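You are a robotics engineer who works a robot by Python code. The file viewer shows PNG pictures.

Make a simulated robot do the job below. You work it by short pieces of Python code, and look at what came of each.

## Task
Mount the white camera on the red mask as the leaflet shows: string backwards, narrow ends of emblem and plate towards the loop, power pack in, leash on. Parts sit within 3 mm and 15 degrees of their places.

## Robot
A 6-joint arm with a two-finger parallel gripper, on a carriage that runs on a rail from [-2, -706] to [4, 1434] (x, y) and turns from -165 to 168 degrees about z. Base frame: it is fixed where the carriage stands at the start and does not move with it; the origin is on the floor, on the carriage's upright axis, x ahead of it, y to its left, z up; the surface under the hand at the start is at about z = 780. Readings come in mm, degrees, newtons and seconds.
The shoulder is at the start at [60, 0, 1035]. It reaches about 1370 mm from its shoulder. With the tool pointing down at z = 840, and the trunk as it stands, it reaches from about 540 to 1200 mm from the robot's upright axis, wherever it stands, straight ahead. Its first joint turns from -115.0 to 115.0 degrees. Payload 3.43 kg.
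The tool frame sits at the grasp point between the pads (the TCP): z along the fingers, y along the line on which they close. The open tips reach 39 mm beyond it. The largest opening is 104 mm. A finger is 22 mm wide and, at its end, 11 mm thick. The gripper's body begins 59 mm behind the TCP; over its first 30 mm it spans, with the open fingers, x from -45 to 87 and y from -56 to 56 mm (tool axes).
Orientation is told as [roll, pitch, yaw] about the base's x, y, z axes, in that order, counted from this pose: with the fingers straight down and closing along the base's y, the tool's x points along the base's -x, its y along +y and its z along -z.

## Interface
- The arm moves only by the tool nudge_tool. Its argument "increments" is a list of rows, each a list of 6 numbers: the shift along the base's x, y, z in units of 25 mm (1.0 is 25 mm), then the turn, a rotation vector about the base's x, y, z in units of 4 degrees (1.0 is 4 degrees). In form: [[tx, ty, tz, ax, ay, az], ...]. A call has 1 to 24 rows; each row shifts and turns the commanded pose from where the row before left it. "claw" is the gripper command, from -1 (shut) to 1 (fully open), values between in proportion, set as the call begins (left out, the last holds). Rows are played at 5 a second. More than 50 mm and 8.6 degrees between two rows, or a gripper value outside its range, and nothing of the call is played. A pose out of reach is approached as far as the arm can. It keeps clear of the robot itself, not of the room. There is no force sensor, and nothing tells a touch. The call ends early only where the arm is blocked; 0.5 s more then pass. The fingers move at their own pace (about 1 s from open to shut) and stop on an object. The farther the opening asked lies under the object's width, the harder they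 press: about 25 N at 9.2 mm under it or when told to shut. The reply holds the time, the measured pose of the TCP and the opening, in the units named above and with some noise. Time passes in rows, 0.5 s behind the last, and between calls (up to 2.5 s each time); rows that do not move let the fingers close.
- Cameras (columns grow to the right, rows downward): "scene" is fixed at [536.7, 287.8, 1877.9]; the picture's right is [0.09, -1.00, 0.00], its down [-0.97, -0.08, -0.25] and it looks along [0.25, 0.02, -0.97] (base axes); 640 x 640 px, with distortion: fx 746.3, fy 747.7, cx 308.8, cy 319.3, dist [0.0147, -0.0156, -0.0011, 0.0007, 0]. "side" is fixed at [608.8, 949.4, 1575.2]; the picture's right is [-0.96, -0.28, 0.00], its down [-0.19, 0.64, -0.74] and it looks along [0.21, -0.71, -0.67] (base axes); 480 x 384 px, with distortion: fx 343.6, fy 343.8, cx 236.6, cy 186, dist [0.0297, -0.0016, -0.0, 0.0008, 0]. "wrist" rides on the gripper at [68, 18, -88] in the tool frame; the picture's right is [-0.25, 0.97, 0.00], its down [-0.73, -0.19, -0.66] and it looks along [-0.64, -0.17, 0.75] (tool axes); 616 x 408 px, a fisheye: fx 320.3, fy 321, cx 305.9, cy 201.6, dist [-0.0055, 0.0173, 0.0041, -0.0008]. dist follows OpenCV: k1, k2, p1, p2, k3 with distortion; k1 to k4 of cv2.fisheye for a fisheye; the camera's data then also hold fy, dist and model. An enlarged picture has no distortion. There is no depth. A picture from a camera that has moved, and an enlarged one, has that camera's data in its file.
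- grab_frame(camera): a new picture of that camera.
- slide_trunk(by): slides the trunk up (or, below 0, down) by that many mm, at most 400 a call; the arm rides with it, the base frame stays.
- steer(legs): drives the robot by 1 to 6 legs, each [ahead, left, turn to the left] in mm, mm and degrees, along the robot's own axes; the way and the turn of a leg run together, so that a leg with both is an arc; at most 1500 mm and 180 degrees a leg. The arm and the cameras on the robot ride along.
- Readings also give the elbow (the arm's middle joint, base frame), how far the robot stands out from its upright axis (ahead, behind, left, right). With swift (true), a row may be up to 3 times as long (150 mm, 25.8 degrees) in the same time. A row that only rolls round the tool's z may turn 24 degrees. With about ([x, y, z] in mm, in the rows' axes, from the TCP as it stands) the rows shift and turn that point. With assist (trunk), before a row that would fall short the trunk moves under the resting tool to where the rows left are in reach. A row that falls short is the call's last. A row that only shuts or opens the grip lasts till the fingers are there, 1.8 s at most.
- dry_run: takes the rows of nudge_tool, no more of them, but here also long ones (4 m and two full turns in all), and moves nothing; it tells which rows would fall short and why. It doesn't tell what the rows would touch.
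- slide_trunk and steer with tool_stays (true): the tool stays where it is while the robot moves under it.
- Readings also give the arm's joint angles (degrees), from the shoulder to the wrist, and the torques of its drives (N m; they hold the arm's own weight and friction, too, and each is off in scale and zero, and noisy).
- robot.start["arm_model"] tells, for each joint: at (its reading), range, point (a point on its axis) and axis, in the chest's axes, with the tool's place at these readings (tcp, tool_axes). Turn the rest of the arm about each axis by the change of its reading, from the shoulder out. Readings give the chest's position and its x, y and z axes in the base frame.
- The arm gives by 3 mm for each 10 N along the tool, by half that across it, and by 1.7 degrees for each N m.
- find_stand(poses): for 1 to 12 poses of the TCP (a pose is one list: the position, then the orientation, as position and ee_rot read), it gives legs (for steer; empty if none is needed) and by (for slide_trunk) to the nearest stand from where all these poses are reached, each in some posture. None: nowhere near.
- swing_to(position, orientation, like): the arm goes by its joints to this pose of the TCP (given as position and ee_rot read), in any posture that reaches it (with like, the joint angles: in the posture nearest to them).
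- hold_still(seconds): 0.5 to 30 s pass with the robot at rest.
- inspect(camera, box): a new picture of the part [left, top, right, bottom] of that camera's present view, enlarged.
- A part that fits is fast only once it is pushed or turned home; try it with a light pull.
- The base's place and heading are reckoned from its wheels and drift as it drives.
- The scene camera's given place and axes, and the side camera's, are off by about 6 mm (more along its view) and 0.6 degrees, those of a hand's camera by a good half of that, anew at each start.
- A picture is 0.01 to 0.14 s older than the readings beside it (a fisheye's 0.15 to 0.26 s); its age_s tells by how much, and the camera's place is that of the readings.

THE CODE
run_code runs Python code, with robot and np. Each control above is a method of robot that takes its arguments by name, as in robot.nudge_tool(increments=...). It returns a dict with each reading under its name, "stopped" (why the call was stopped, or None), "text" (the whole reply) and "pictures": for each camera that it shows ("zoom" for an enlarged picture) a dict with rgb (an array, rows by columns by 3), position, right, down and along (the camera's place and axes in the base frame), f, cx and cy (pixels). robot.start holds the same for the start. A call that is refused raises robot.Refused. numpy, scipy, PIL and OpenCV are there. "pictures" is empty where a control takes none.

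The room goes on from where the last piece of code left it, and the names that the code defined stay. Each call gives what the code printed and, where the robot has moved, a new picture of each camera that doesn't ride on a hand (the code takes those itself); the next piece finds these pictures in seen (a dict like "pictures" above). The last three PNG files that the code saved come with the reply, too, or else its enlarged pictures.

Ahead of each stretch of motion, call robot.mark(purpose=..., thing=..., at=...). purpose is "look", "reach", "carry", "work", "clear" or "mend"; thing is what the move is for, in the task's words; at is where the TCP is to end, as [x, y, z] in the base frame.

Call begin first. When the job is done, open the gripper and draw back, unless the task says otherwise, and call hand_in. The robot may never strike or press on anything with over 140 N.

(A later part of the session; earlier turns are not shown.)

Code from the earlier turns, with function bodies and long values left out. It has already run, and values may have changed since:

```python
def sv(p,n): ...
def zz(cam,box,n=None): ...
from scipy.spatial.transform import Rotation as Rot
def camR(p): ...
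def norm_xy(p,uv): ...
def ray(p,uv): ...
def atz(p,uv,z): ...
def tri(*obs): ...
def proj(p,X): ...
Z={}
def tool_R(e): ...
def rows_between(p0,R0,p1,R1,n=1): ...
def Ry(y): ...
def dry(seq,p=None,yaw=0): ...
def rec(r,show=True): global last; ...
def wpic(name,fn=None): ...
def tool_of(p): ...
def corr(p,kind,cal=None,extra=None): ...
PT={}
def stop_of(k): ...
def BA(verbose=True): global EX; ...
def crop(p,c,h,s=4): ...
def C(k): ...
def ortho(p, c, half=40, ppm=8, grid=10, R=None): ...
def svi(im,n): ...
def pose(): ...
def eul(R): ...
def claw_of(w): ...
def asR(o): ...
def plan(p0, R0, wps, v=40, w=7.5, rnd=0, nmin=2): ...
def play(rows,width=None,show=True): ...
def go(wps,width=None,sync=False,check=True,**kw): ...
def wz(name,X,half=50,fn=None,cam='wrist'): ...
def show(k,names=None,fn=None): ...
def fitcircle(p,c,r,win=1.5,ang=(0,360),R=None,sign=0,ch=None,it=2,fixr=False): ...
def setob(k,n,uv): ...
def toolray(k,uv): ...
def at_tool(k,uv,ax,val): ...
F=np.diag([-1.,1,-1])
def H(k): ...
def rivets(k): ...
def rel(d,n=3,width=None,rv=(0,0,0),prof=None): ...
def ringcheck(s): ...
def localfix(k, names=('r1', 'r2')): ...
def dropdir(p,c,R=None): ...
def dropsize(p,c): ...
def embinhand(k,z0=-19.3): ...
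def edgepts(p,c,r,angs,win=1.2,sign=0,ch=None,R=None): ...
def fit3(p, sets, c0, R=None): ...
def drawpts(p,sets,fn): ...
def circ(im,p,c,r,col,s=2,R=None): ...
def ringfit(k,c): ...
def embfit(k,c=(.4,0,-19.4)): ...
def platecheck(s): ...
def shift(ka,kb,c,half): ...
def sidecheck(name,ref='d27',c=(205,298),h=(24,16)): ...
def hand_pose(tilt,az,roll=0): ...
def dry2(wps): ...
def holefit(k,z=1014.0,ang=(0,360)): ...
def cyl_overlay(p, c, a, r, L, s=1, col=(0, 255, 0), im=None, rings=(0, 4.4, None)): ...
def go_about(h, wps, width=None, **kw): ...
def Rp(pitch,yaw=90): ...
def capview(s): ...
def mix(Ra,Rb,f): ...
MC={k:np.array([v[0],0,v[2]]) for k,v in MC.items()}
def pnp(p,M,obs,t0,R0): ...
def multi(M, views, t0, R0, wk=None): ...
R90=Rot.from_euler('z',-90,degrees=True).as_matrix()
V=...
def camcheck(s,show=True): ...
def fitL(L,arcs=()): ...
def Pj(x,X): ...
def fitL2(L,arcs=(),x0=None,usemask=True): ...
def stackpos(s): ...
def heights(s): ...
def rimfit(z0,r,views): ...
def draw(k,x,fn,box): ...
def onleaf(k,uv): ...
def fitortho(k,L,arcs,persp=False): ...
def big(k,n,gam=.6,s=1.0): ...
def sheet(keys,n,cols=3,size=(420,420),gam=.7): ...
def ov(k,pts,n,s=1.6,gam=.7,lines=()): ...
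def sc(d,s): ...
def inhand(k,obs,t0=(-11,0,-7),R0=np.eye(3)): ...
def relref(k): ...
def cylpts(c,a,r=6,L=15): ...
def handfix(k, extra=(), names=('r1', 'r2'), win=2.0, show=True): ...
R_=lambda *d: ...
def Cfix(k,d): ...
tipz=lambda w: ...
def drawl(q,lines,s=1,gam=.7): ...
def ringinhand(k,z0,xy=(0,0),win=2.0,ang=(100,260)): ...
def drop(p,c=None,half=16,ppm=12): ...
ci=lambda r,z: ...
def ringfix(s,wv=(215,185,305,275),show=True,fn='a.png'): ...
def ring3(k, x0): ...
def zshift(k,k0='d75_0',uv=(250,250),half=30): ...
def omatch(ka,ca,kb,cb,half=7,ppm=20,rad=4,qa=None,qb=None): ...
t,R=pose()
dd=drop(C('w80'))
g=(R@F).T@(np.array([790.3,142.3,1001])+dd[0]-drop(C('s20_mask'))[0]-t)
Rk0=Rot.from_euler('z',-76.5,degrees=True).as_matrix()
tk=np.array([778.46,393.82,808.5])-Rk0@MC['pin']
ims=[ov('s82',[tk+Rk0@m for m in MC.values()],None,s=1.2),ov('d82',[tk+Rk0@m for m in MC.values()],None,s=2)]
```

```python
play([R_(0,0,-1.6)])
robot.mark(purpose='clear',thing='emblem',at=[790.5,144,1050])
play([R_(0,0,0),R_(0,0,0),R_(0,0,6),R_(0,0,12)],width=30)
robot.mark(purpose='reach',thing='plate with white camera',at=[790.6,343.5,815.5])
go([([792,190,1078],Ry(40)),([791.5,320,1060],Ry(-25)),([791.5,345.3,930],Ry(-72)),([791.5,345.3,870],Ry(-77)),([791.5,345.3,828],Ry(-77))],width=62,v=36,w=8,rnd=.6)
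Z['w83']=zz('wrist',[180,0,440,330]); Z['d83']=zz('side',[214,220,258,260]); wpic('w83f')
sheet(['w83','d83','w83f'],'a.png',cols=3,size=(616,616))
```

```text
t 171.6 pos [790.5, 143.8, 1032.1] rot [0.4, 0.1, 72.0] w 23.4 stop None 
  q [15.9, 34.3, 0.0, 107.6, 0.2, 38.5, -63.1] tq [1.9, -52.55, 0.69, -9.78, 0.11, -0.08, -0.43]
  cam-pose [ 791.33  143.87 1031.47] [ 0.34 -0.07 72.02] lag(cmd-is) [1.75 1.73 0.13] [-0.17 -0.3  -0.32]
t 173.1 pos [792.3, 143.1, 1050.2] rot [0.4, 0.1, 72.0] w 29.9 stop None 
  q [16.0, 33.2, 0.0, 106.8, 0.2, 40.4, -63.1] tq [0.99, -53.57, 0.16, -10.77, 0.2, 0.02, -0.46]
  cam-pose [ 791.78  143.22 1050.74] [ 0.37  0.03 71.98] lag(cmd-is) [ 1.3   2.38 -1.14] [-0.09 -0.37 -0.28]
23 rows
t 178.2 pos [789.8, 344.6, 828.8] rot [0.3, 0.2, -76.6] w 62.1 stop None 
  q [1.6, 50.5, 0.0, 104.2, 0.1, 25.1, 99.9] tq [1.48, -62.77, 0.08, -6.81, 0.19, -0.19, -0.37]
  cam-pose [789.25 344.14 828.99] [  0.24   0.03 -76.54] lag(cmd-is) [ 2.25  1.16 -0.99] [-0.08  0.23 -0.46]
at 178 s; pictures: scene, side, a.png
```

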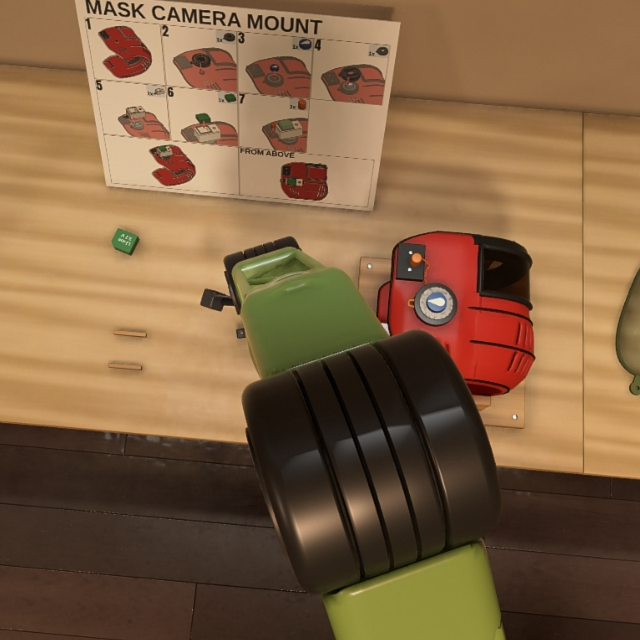

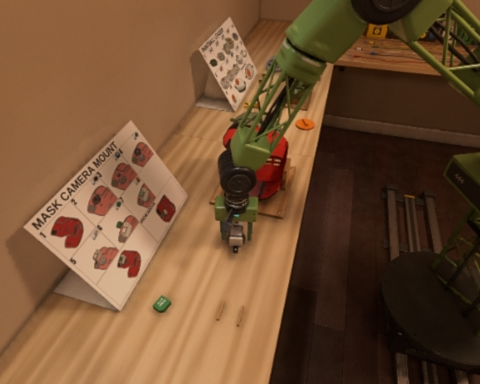

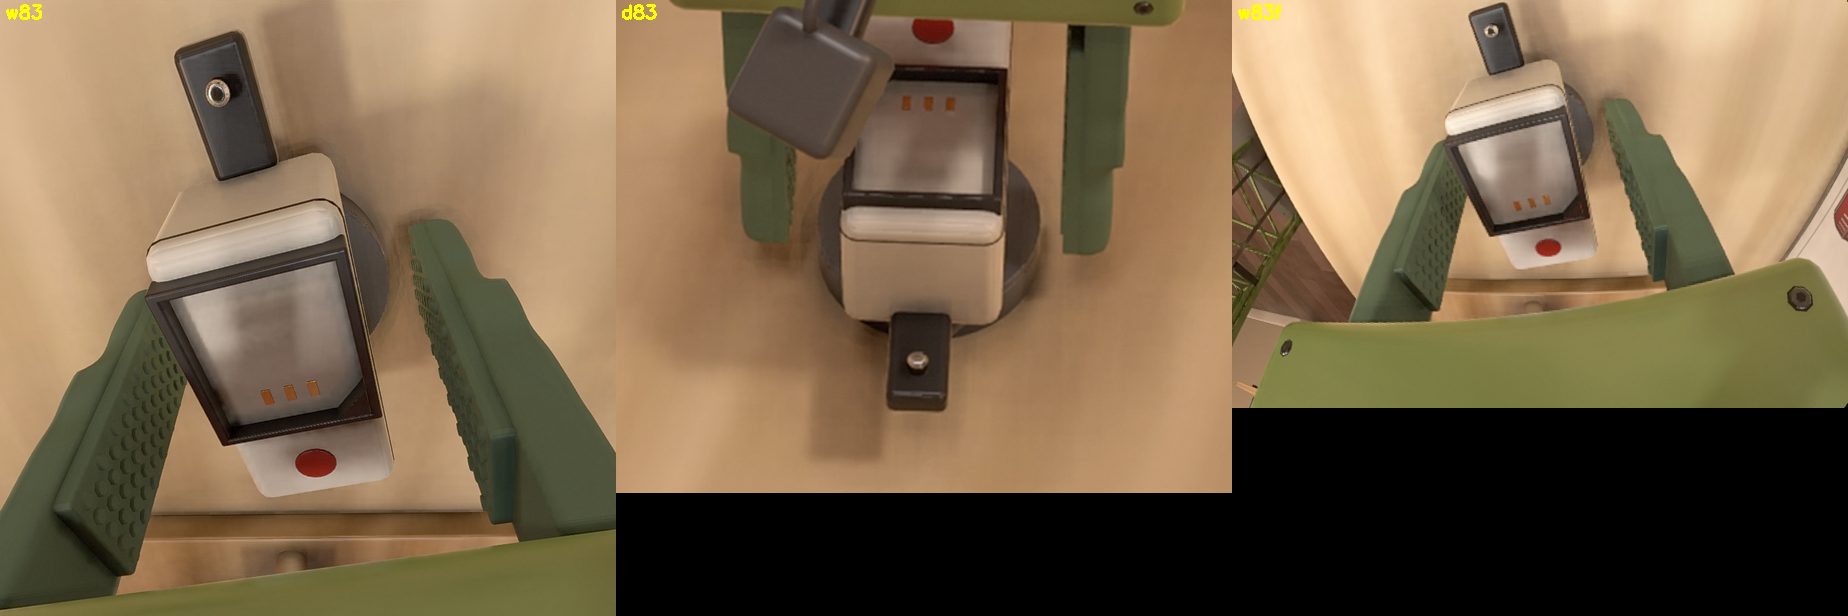

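```python
print(Z['w83']['rgb'].shape)
ob={'pin':(218,93),'bBL':(346,248),'bBR':(146,294),'bFR':(225,445),'bFL':(382,416),'g2':(290,392),'btn':(316,463)}
a,b,e=inhand('w83',ob,(-11,0,8)); print(a,Rot.from_matrix(b).as_euler('xyz',degrees=True),e,'axis top',a+b@[10.9,0,0],'plate',a+b@[10.9,0,-50])
Z['s83']=zz('scene',[390,262,460,332]); print(drop(C('s83')))
print(fitcircle(C('s83'),[790.25,142.2,1001],26.1,win=1,ang=(-70,70)),fitcircle(C('s83'),PT['embtop'],11.8,win=.8,ang=(-100,60)))
svi((255*(ortho(C('s83'),[805,160,1000.3],45,11,10)/255.)**.7).astype(np.uint8),'b.png')
```

```text
(616, 616, 3)
[-9.16 -0.17  8.84] [ 0.04 -0.29  0.11] 1.8 axis top [ 1.74 -0.15  8.89] plate [  2.    -0.12 -41.11]
(array([ 790.37,  141.57, 1009.65]), np.float64(89.97351938697896), np.float64(136.50694444444446))
(array([ 790.46,  142.31, 1001.  ]), np.float64(26.040589261336688), 0.04826899866632317) (array([ 790.25,  142.65, 1009.65]), np.float64(11.971671519756482), 0.005968887568927883)
at 178 s; pictures: b.png
```

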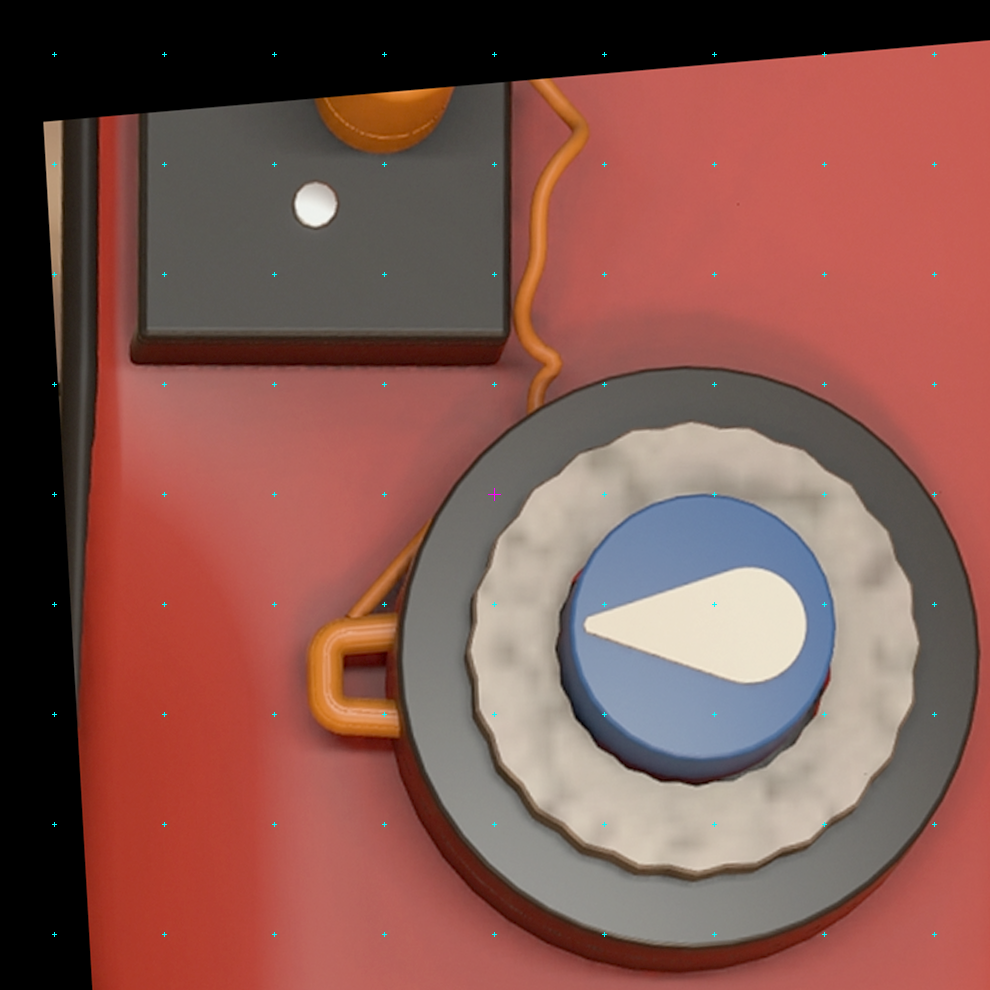

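```python
play([R_(.2,-1,-5),R_(.1,-.7,-5.5),R_(0,0,-2.8)])
play([R_(0,0,0)],width=0)
Z['w84']=zz('wrist',[140,0,480,340]); big('w84','a.png',s=1.6)
```

```text
t 179.1 pos [790.3, 340.5, 814.9] rot [0.2, 0.2, -76.6] w 62.1 stop None 
  q [1.8, 51.3, 0.0, 104.3, 0.2, 24.1, 99.7] tq [2.08, -64.03, 0.37, -7.22, 0.08, -0.14, -0.35]
  cam-pose [789.56 341.97 816.38] [  0.28   0.03 -76.74] lag(cmd-is) [ 2.24  1.63 -1.68] [-0.09  0.27 -0.26]
t 180.0 pos [790.3, 340.3, 814.8] rot [0.3, 0.2, -76.6] w 52.5 stop None 
  q [1.8, 51.3, 0.0, 104.3, 0.2, 24.1, 99.7] tq [2.02, -63.74, -0.16, -7.45, 0.13, -0.03, -0.49]
  cam-pose [789.48 341.87 816.27] [  0.3    0.03 -76.74] lag(cmd-is) [ 2.32  1.73 -1.57] [-0.1   0.28 -0.26]
at 180 s; pictures: scene, side, a.png
```

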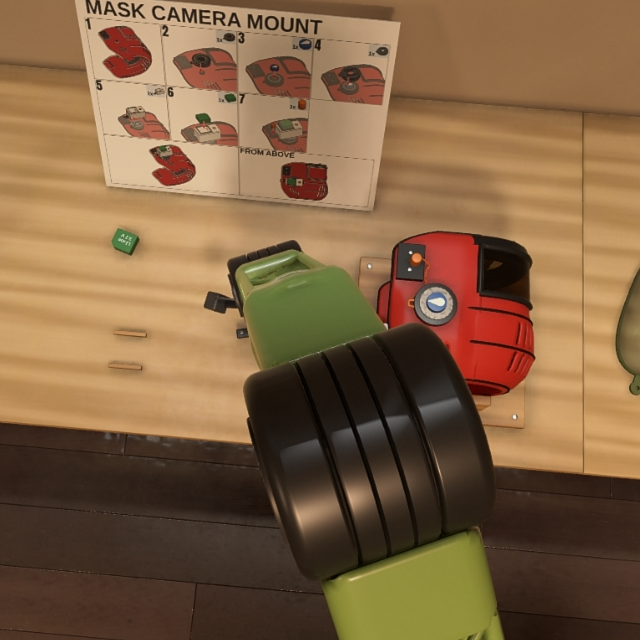

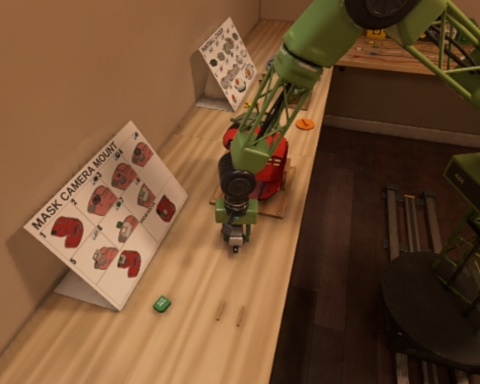

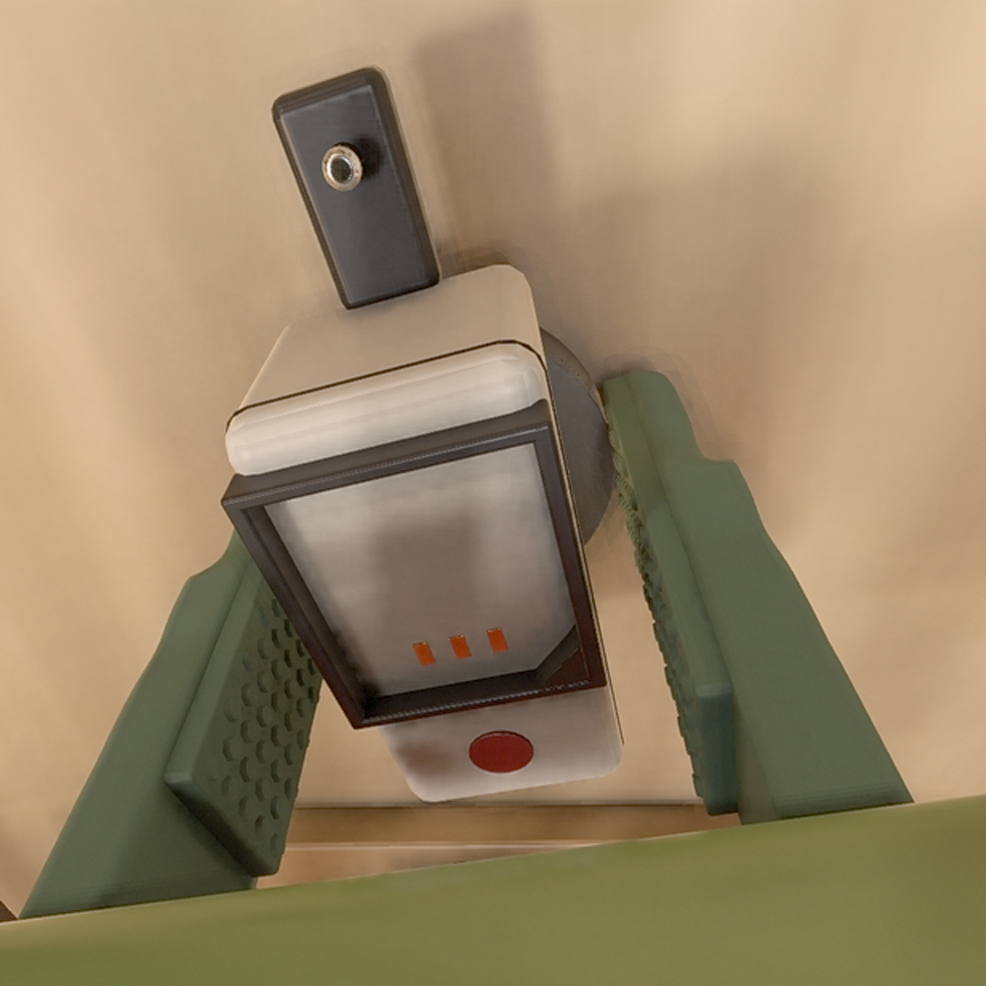

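```python
ob84=sc({'pin':(342,167),'bBL':(553,421),'bBR':(221,502),'bFR':(357,729),'bFL':(607,685),'g2':(460,646),'btn':(501,751)},1.6)
a,b,e=inhand('w84',ob84,(-11,0,22)); print(a,Rot.from_matrix(b).as_euler('xyz',degrees=True),e,'axis top',a+b@[10.9,0,0],'plate',a+b@[10.9,0,-50]); IH=(a,b)
robot.mark(purpose='carry',thing='plate with white camera',at=[790.4,142.3,1049])
Rp=Ry(-90.4)
go([([791.8,343,1030],Ry(-82)),([791.8,290,1078],Ry(-86)),([791.8,144,1075],Rp),([791.8,144,1049],Rp)],v=40,rnd=.6)
Z['s85']=zz('scene',[385,262,445,322]); Z['d85b']=zz('side',[240,117,272,150]); Z['d85']=zz('side',[244,134,266,152]); Z['w85']=zz('wrist',[140,0,480,340]); Z['w85_riv']=zz('wrist',[340,20,470,150])
sheet(['s85','d85','w85','w85_riv'],'a.png',cols=2,size=(640,640))
```

```text
[-12.32   0.3   20.97] [-0.53  0.21 -0.01] 1.4 axis top [-1.42  0.3  20.93] plate [ -1.6   -0.17 -29.07]
13 rows
t 183.0 pos [789.2, 141.6, 1049.3] rot [0.2, 0.4, -89.9] w 52.5 stop None 
  q [16.1, 32.9, 0.0, 107.5, 0.4, 39.3, 98.5] tq [1.45, -52.73, 0.49, -11.61, 0.04, -0.05, -0.4]
  cam-pose [ 789.61  143.09 1049.35] [  0.33   0.21 -89.92] lag(cmd-is) [ 2.19  0.91 -0.35] [-0.21  0.34 -0.48]
at 183 s; pictures: scene, side, a.png
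```

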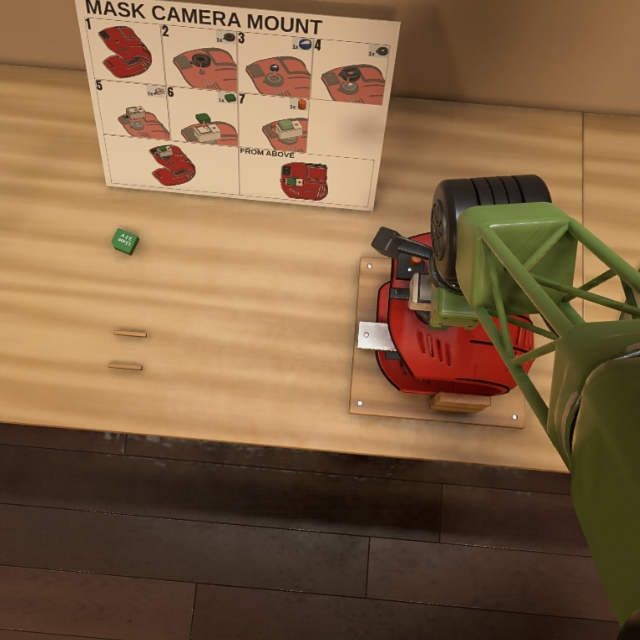

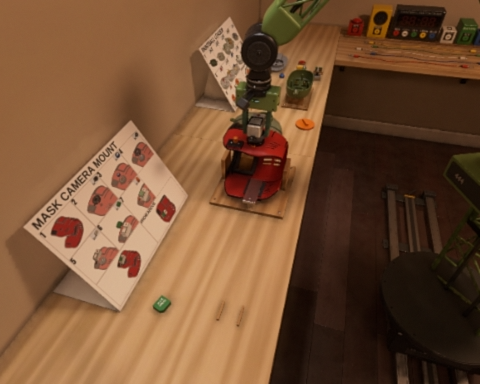

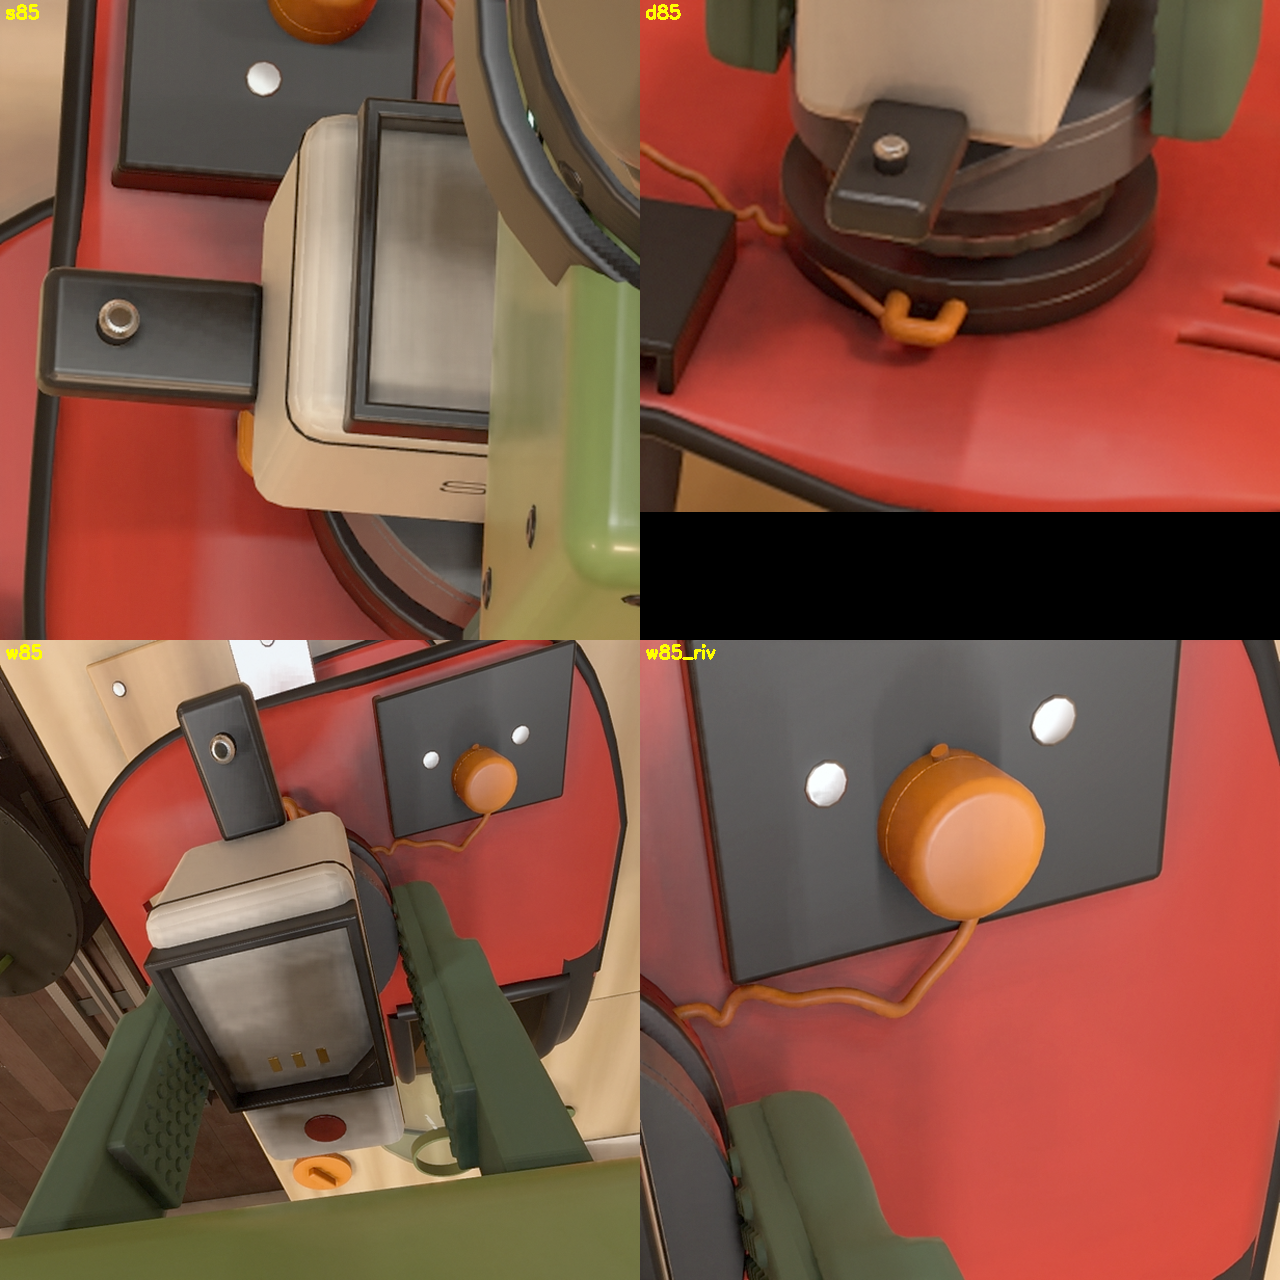

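```python
def campose(s,wrist=True,show=True):
    vs=[('s'+s,{n:near('s45','s'+s,uv,20,45) for n,uv in V[0][1].items()},1.5),('d'+s+'b',{n:near('d45b','d'+s+'b',uv,14,45) for n,uv in V[1][1].items()},1.2)]
    a,b,c,e=multi(MC,vs,[790,153,1060],R90)
    if show: print('fixed: axis top',a+b@[10.9,0,0],'plate',a+b@[10.9,0,-52],'rot',Rot.from_matrix(b@R90.T).as_rotvec(degrees=True),e,'pin',a+b@MC['pin'])
    if wrist:
        vs.append(('w'+s,{n:near('w84','w'+s,uv,12,10) if n in('pin','g2','btn','bBL') else uv+near('w84','w'+s,ob84['g2'],12,10)-ob84['g2'] for n,uv in ob84.items()},1.2))
        print(' slip',{n:(vs[-1][1][n]-ob84[n]).round(1) for n in('pin','g2','btn')})
        a,b,c,e=multi(MC,vs,a,b,wk='w'+s+'_riv')
        if show: print('all:   axis top',a+b@[10.9,0,0],'plate',a+b@[10.9,0,-52],'rot',Rot.from_matrix(b@R90.T).as_rotvec(degrees=True),e,c)
    return a,b
campose('53',False); a,b=campose('85')
T=handfix('w85_riv'); t,R=pose(); print('via hand: plate',T+R@F@(IH[0]+IH[1]@[10.9,0,-52]),'rot',Rot.from_matrix(R@F@IH[1]@R90.T).as_rotvec(degrees=True))
```

```text
fixed: axis top [ 789.75  142.47 1057.75] plate [ 789.94  142.72 1005.75] rot [ 0.27 -0.21 -0.84] 0.8 pin [ 790.62  194.32 1028.15]
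fixed: axis top [ 789.25  143.97 1071.01] plate [ 790.07  143.92 1019.02] rot [-0.07 -0.9   0.89] 25.1 pin [ 788.92  195.65 1041.1 ]
 slip {'pin': array([-0.1, -0. ]), 'g2': array([-0.1,  0. ]), 'btn': array([-0. , -0.1])}
all:   axis top [ 789.04  144.01 1070.69] plate [ 789.32  144.29 1018.69] rot [ 0.3  -0.32  0.39] 25.8 [-0.56  0.14  0.88]
  r1 [ 0.26 -0.46  0.  ] 1.89 0.05
  r2 [ 0.57 -0.43  0.  ] 1.88 0.05
  fix [-0.72  0.71  1.23  0.01 -0.01  0.02] res 0.5 TCP [ 788.89  143.81 1050.58] lag [ 2.91  0.19 -1.58]
via hand: plate [ 788.88  145.53 1019.51] rot [0.42 0.2  0.08]
at 183 s; pictures: none, as the robot has not moved
```

```python
def campose(s,wrist=True,show=True,skip=()):
    vs=[('s'+s,{n:near('s45','s'+s,uv,20,45) for n,uv in V[0][1].items()},1.5),('d'+s+'b',{n:near('d45b','d'+s+'b',uv,14,45) for n,uv in V[1][1].items() if n not in skip},1.2)]
    a,b,c,e=multi(MC,vs,[790,153,1060],R90)
    if show: print('fixed: axis top',a+b@[10.9,0,0],'plate',a+b@[10.9,0,-52],'rot',Rot.from_matrix(b@R90.T).as_rotvec(degrees=True),e,'pin',a+b@MC['pin'])
    if wrist:
        vs.append(('w'+s,{n:near('w84','w'+s,uv,12,10) if n in('pin','g2','btn') else uv+near('w84','w'+s,ob84['g2'],12,10)-ob84['g2'] for n,uv in ob84.items()},1.2))
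        print(' slip',{n:(vs[-1][1][n]-ob84[n]).round(1) for n in('pin','g2','btn')})
        a,b,c,e=multi(MC,vs,a,b,wk='w'+s+'_riv')
        if show: print('all:   axis top',a+b@[10.9,0,0],'plate',a+b@[10.9,0,-52],'rot',Rot.from_matrix(b@R90.T).as_rotvec(degrees=True),e,c)
    return a,b,vs
campose('53',False,skip=('g2',)); a,b,vs=campose('85',skip=('g2',)); print(vs[:2])
# the plate's own edge, seen by the scene and side cameras
for k,ang in(('s85',(140,178)),('d85',(135,200))):
    for z in(1026.3,):
        uv=edgepts(C(k),[789.9,144,z],26.05,[ang],win=1.5); P=np.array([atz(C(k),u,z) for u in uv])
        print(k,np.round(np.linalg.norm(P[:,:2]-[790.4,142.3],axis=1)[::4],2))
th=np.linspace(0,2*np.pi,97); cc=a+b@[11.25,0,-44.5]
cir=lambda c,r,dz: np.c_[c[0]+r*np.cos(th),c[1]+r*np.sin(th),c[2]+dz+0*th]
svi(np.hstack([drawl(C('s85'),[cir(cc,26.05,0),cir(cc,26.05,-12.3),ci(26.05,1001)],1.5),np.pad(drawl(C('d85'),[cir(cc,26.05,0),cir(cc,26.05,-12.3),ci(26.05,1001)],2),((0,192),(0,0),(0,0)))]),'a.png')
```

```text
fixed: axis top [ 789.76  142.49 1057.83] plate [ 789.98  142.67 1005.83] rot [ 0.2  -0.24 -0.81] 0.8 pin [ 790.62  194.3  1028.16]
fixed: axis top [ 788.93  143.86 1070.66] plate [ 789.34  144.13 1018.66] rot [ 0.3  -0.45  0.32] 25.5 pin [ 788.88  195.72 1041.07]
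 slip {'pin': array([-0.1, -0. ]), 'g2': array([-0.1,  0. ]), 'btn': array([-0. , -0.1])}
all:   axis top [ 788.95  143.95 1070.39] plate [ 789.08  144.5  1018.39] rot [ 0.61 -0.15  0.21] 26.2 [-0.58  0.25  0.78]
[('s85', {'pin': array([118.1 , 317.84]), 'bBR': array([351.16, 416.49]), 'bBL': array([365.37,  98.16])}, 1.5), ('d85b', {'pin': array([189.35, 241.36]), 'bBR': array([290.94,  92.75]), 'bBL': array([113.65,  39.31])}, 1.2)]
s85 [27.88 27.86 28.18 27.81 25.82 26.55 26.62]
d85 [27.56 27.47 27.6  28.32 28.22 28.39 26.76 26.23 25.58 25.04 24.78]
at 183 s; pictures: a.png
```

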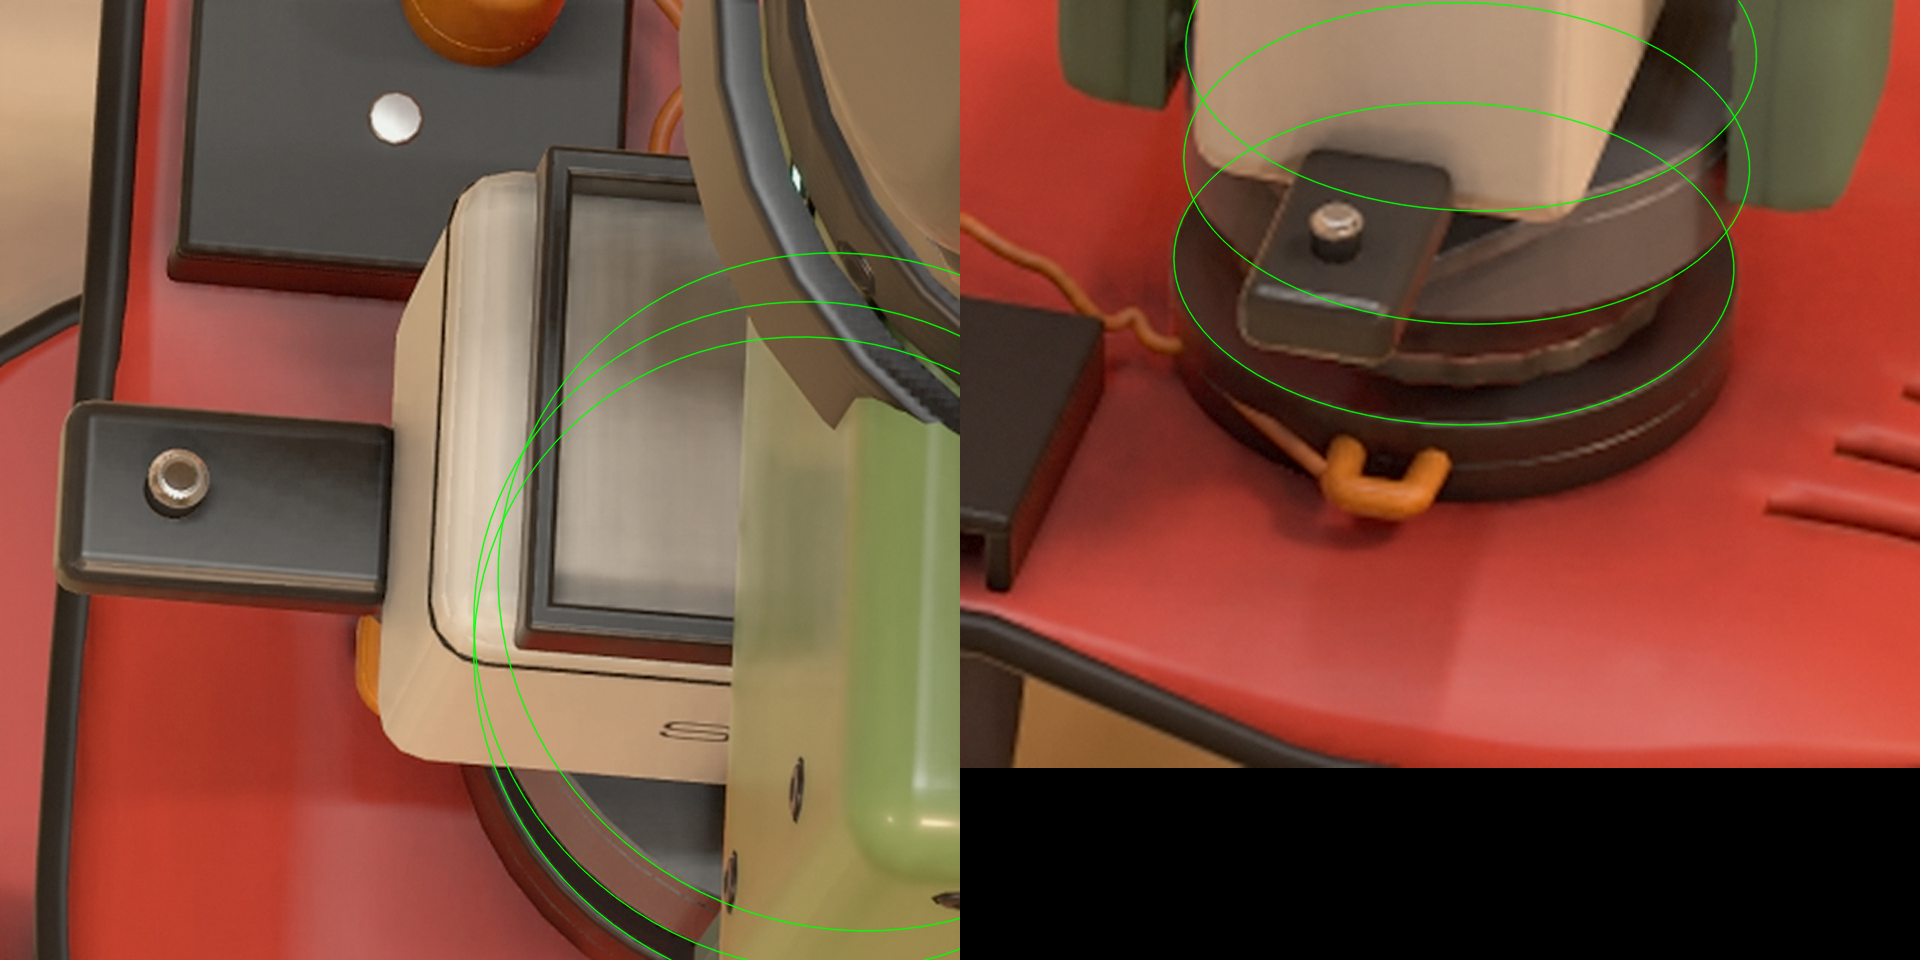

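```python
campose('53',False,skip=('bBL',)); a,b,vs=campose('85',skip=('bBL',))
cc=a+b@[11.25,0,-44.5]
svi(np.hstack([drawl(C('s85'),[cir(cc,26.05,0),cir(cc,26.05,-12.3),ci(26.05,1001)],1.5),np.pad(drawl(C('d85'),[cir(cc,26.05,0),cir(cc,26.05,-12.3),ci(26.05,1001)],2),((0,192),(0,0),(0,0)))]),'a.png')
```

```text
fixed: axis top [ 789.73  142.48 1057.81] plate [ 789.98  142.74 1005.81] rot [ 0.29 -0.27 -0.83] 0.7 pin [ 790.62  194.33 1028.22]
fixed: axis top [ 789.16  143.92 1070.81] plate [ 789.79  143.94 1018.82] rot [ 0.02 -0.69  0.7 ] 16.5 pin [ 788.88  195.64 1040.98]
 slip {'pin': array([-0.1, -0. ]), 'g2': array([-0.1,  0. ]), 'btn': array([-0. , -0.1])}
all:   axis top [ 789.02  143.99 1070.55] plate [ 789.26  144.29 1018.55] rot [ 0.33 -0.26  0.36] 17.0 [-0.55  0.17  0.81]
at 183 s; pictures: a.png
```

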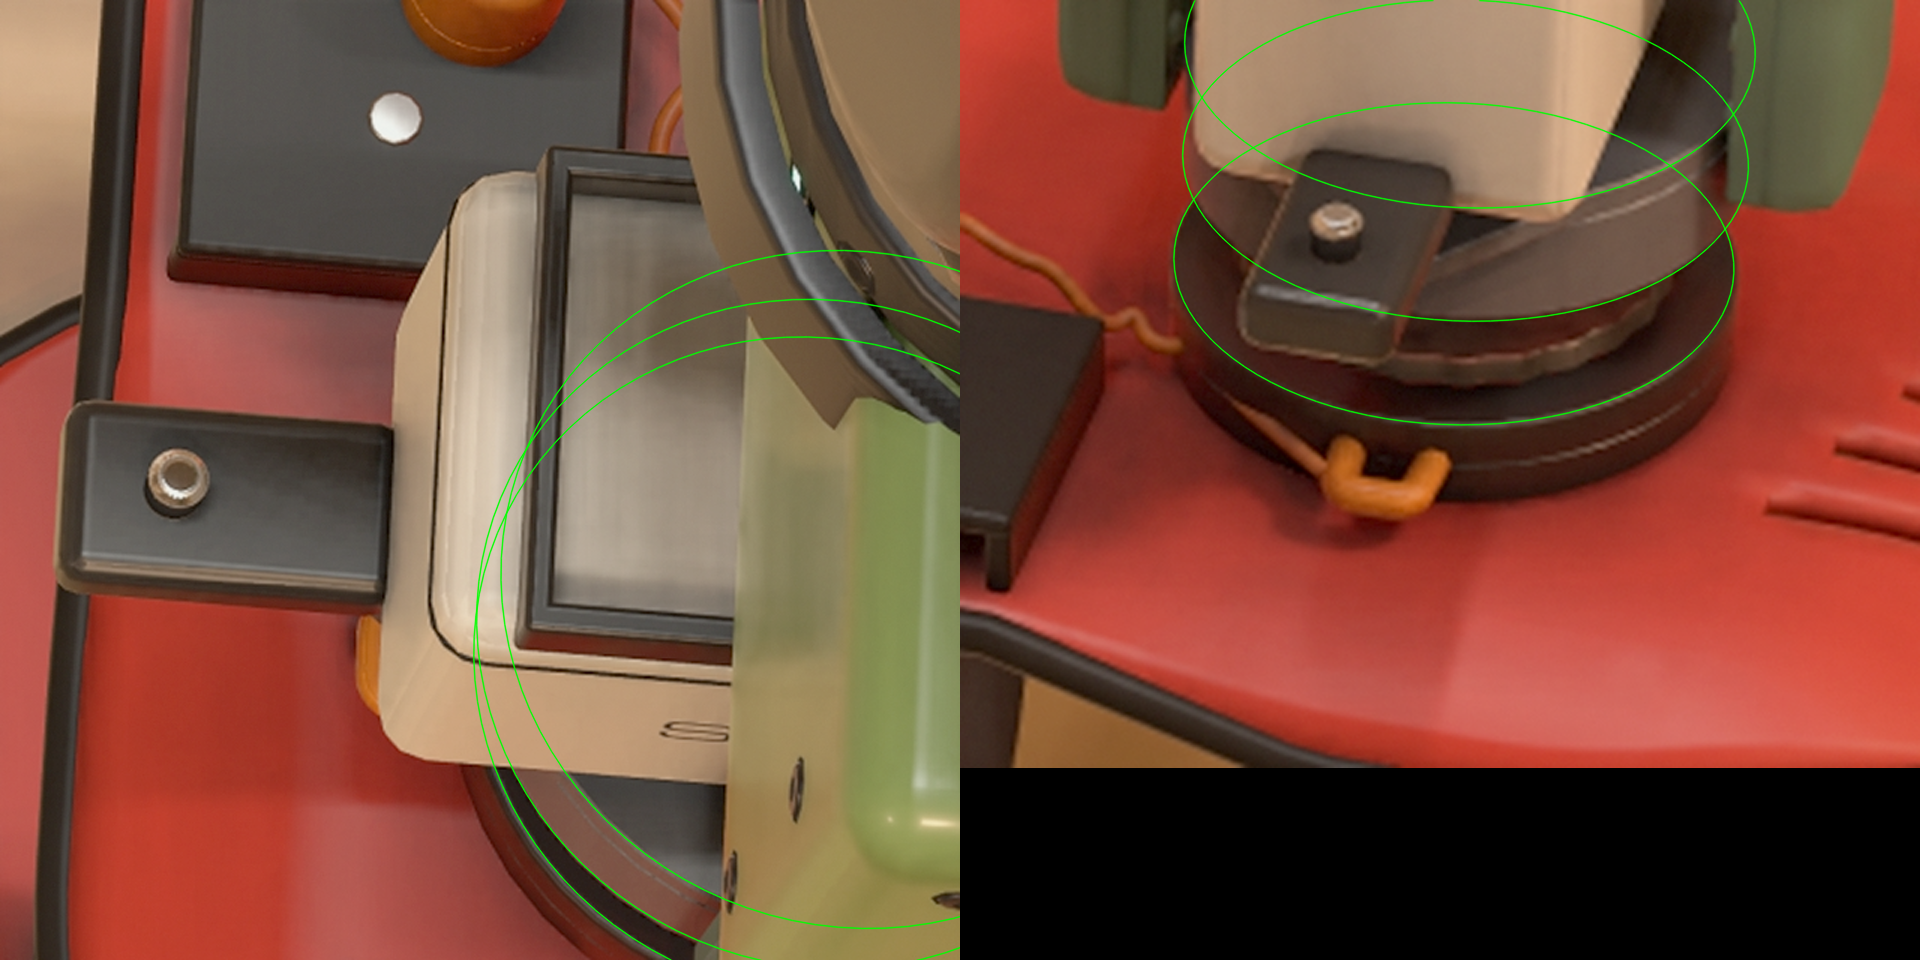

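```python
robot.mark(purpose='carry',thing='plate with white camera',at=[790.3,141.5,1036])
play([R_(.6,-1,-2.5),R_(.4,-.6,-4),R_(0,0,-2.5)])
def shots(s):
    Z['s'+s]=zz('scene',[385,262,445,322]); Z['d'+s+'b']=zz('side',[240,117,272,150]); Z['d'+s]=zz('side',[244,134,266,152]); Z['w'+s]=zz('wrist',[140,0,480,340]); Z['w'+s+'_riv']=zz('wrist',[340,20,470,150])
shots('86'); a,b,vs=campose('86',skip=('bBL','g2')); sheet(['s86','d86'],'a.png',cols=2,size=(640,640))
```

```text
t 183.9 pos [790.9, 140.1, 1039.9] rot [0.1, 0.4, -89.9] w 52.5 stop None 
  q [16.2, 33.6, 0.0, 107.7, 0.4, 38.4, 98.4] tq [1.88, -53.78, 1.09, -10.78, 0.27, -0.15, -0.45]
  cam-pose [ 790.8  140.1 1040.8] [  0.23   0.19 -90.04] lag(cmd-is) [ 2.   2.3 -0.8] [-0.19  0.23 -0.36]
fixed: axis top [ 790.44  141.94 1060.55] plate [ 790.65  142.27 1008.55] rot [ 0.36 -0.23  0.24] 0.4 pin [ 790.34  193.83 1031.03]
 slip {'pin': array([-0.1, -0.1]), 'g2': array([-0.,  0.]), 'btn': array([-0. , -0.1])}
all:   axis top [ 790.74  141.98 1060.81] plate [ 791.22  142.01 1008.81] rot [ 0.03 -0.53  0.62] 4.1 [ 0.08  0.84 -0.26]
at 184 s; pictures: scene, side, a.png
```

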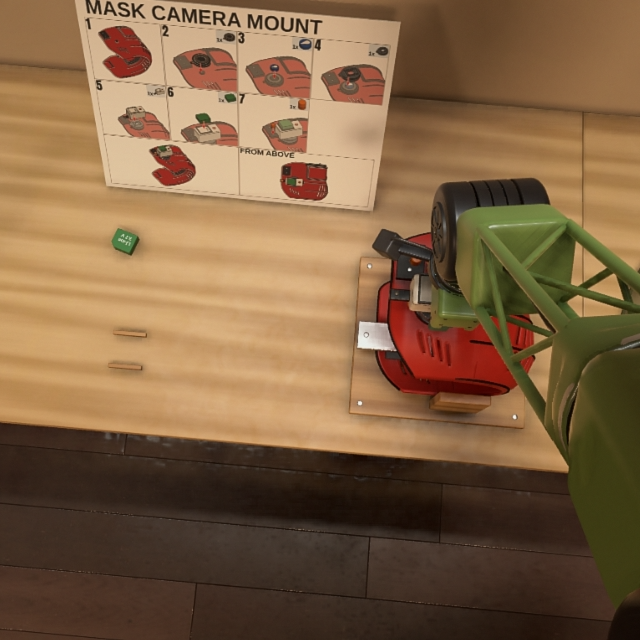

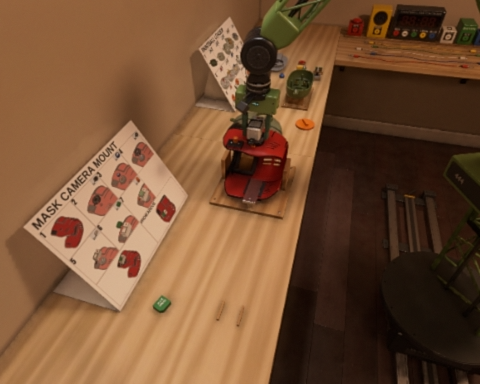

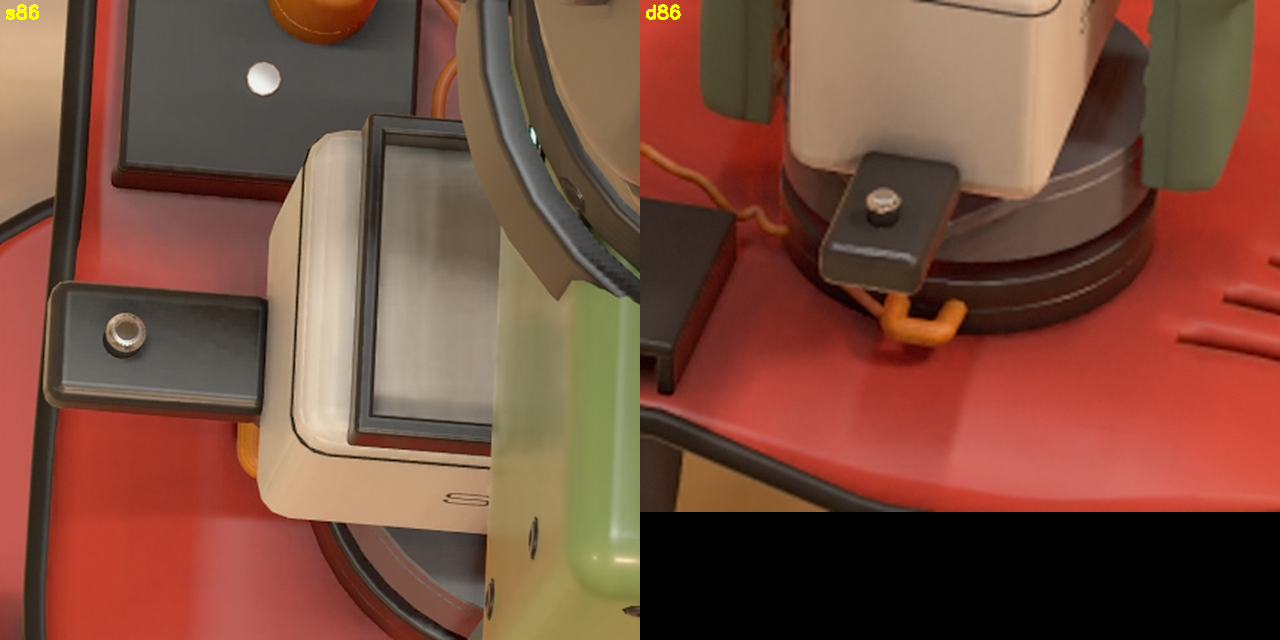

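```python
play([R_(-.35,.25,-1),R_(0,0,-1.5),R_(0,0,-1.5),R_(0,0,-1.7),R_(0,0,-1.7)])
shots('87'); a,b,vs=campose('87',skip=('bBL','g2')); sheet(['s87','d87'],'a.png',cols=2,size=(640,640))
```

```text
t 185.0 pos [790.1, 140.6, 1037.5] rot [0.1, 0.4, -90.0] w 52.5 stop None 
  q [16.2, 33.8, 0.0, 107.7, 0.4, 38.3, 98.3] tq [2.69, -43.2, 1.19, -8.29, -0.05, -1.02, -0.4]
  cam-pose [ 791.45  140.72 1037.3 ] [  0.1    0.23 -89.92] lag(cmd-is) [ 1.    1.93 -4.7 ] [-0.23  0.11 -0.48]
fixed: axis top [ 790.1   142.7  1058.17] plate [ 790.25  142.98 1006.17] rot [ 0.31 -0.17  0.24] 0.5 pin [ 789.97  194.57 1028.6 ]
 slip {'pin': array([-0.1, -0.3]), 'g2': array([-0.3,  0. ]), 'btn': array([-0.2, -0.2])}
all:   axis top [ 790.29  142.68 1058.15] plate [ 790.48  142.93 1006.15] rot [ 0.28 -0.2   0.41] 2.2 [-1.19  0.68  0.16]
at 185 s; pictures: scene, side, a.png
```

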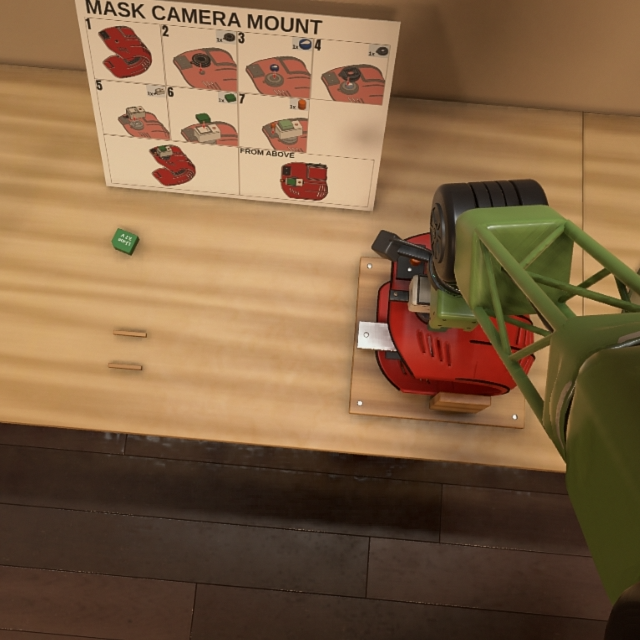

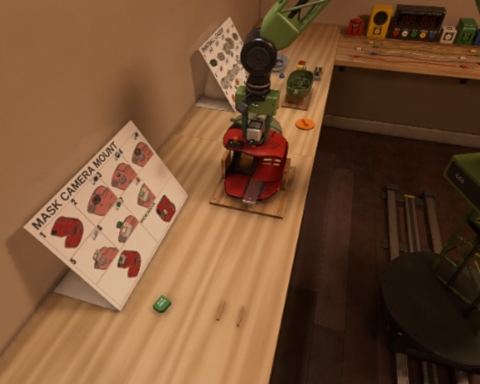

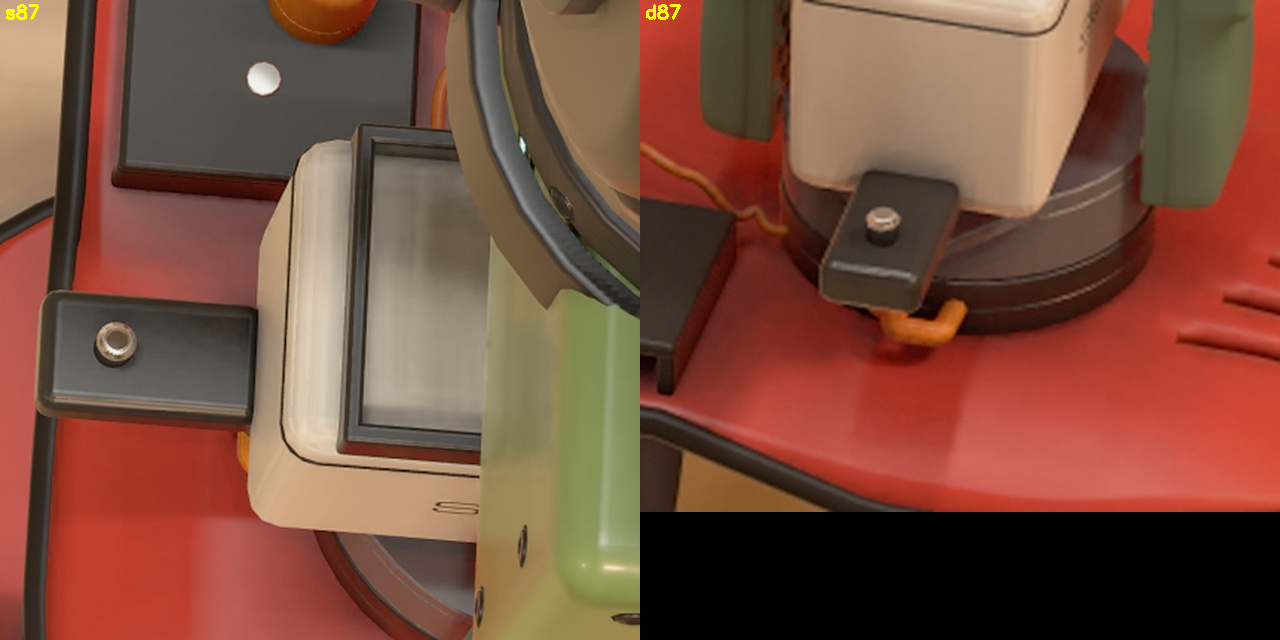

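```python
play([R_(0,0,2.3),R_(0,0,2.1)])
Z['d88']=zz('side',[244,134,266,152]); print(near('d87','d88',(182,165),22,20)-(182,165),near('d87','d88',(222,248),14,20)-(222,248))
play([R_(0,0,1.5)])
Z['d89']=zz('side',[244,134,266,152]); print(near('d87','d89',(182,165),22,20)-(182,165),near('d87','d89',(222,248),14,20)-(222,248))
sheet(['d88','d89'],'a.png',cols=2,size=(640,512),gam=.55)
```

```text
t 185.5 pos [790.0, 140.6, 1037.5] rot [0.3, 0.3, -89.9] w 52.5 stop None 
  q [16.2, 33.7, 0.0, 107.8, 0.4, 38.2, 98.4] tq [2.17, -51.66, 1.14, -9.29, 0.13, -0.14, -0.44]
  cam-pose [ 791.4   140.81 1037.28] [  0.2    0.21 -89.93] lag(cmd-is) [ 1.05  1.84 -0.28] [-0.21  0.21 -0.47]
[0.3  0.23] [-0.03  0.04]
t 186.1 pos [790.0, 140.5, 1037.5] rot [0.2, 0.3, -89.9] w 52.5 stop None 
  q [16.2, 33.7, 0.0, 107.9, 0.5, 38.2, 98.3] tq [2.72, -53.93, -0.16, -11.95, -0.07, -0.01, -0.47]
  cam-pose [ 791.37  140.68 1037.32] [  0.19   0.27 -89.93] lag(cmd-is) [1.08 1.97 1.18] [-0.27  0.19 -0.47]
[ 0.26 -0.14] [-0.04 -0.05]
at 186 s; pictures: scene, side, a.png
```

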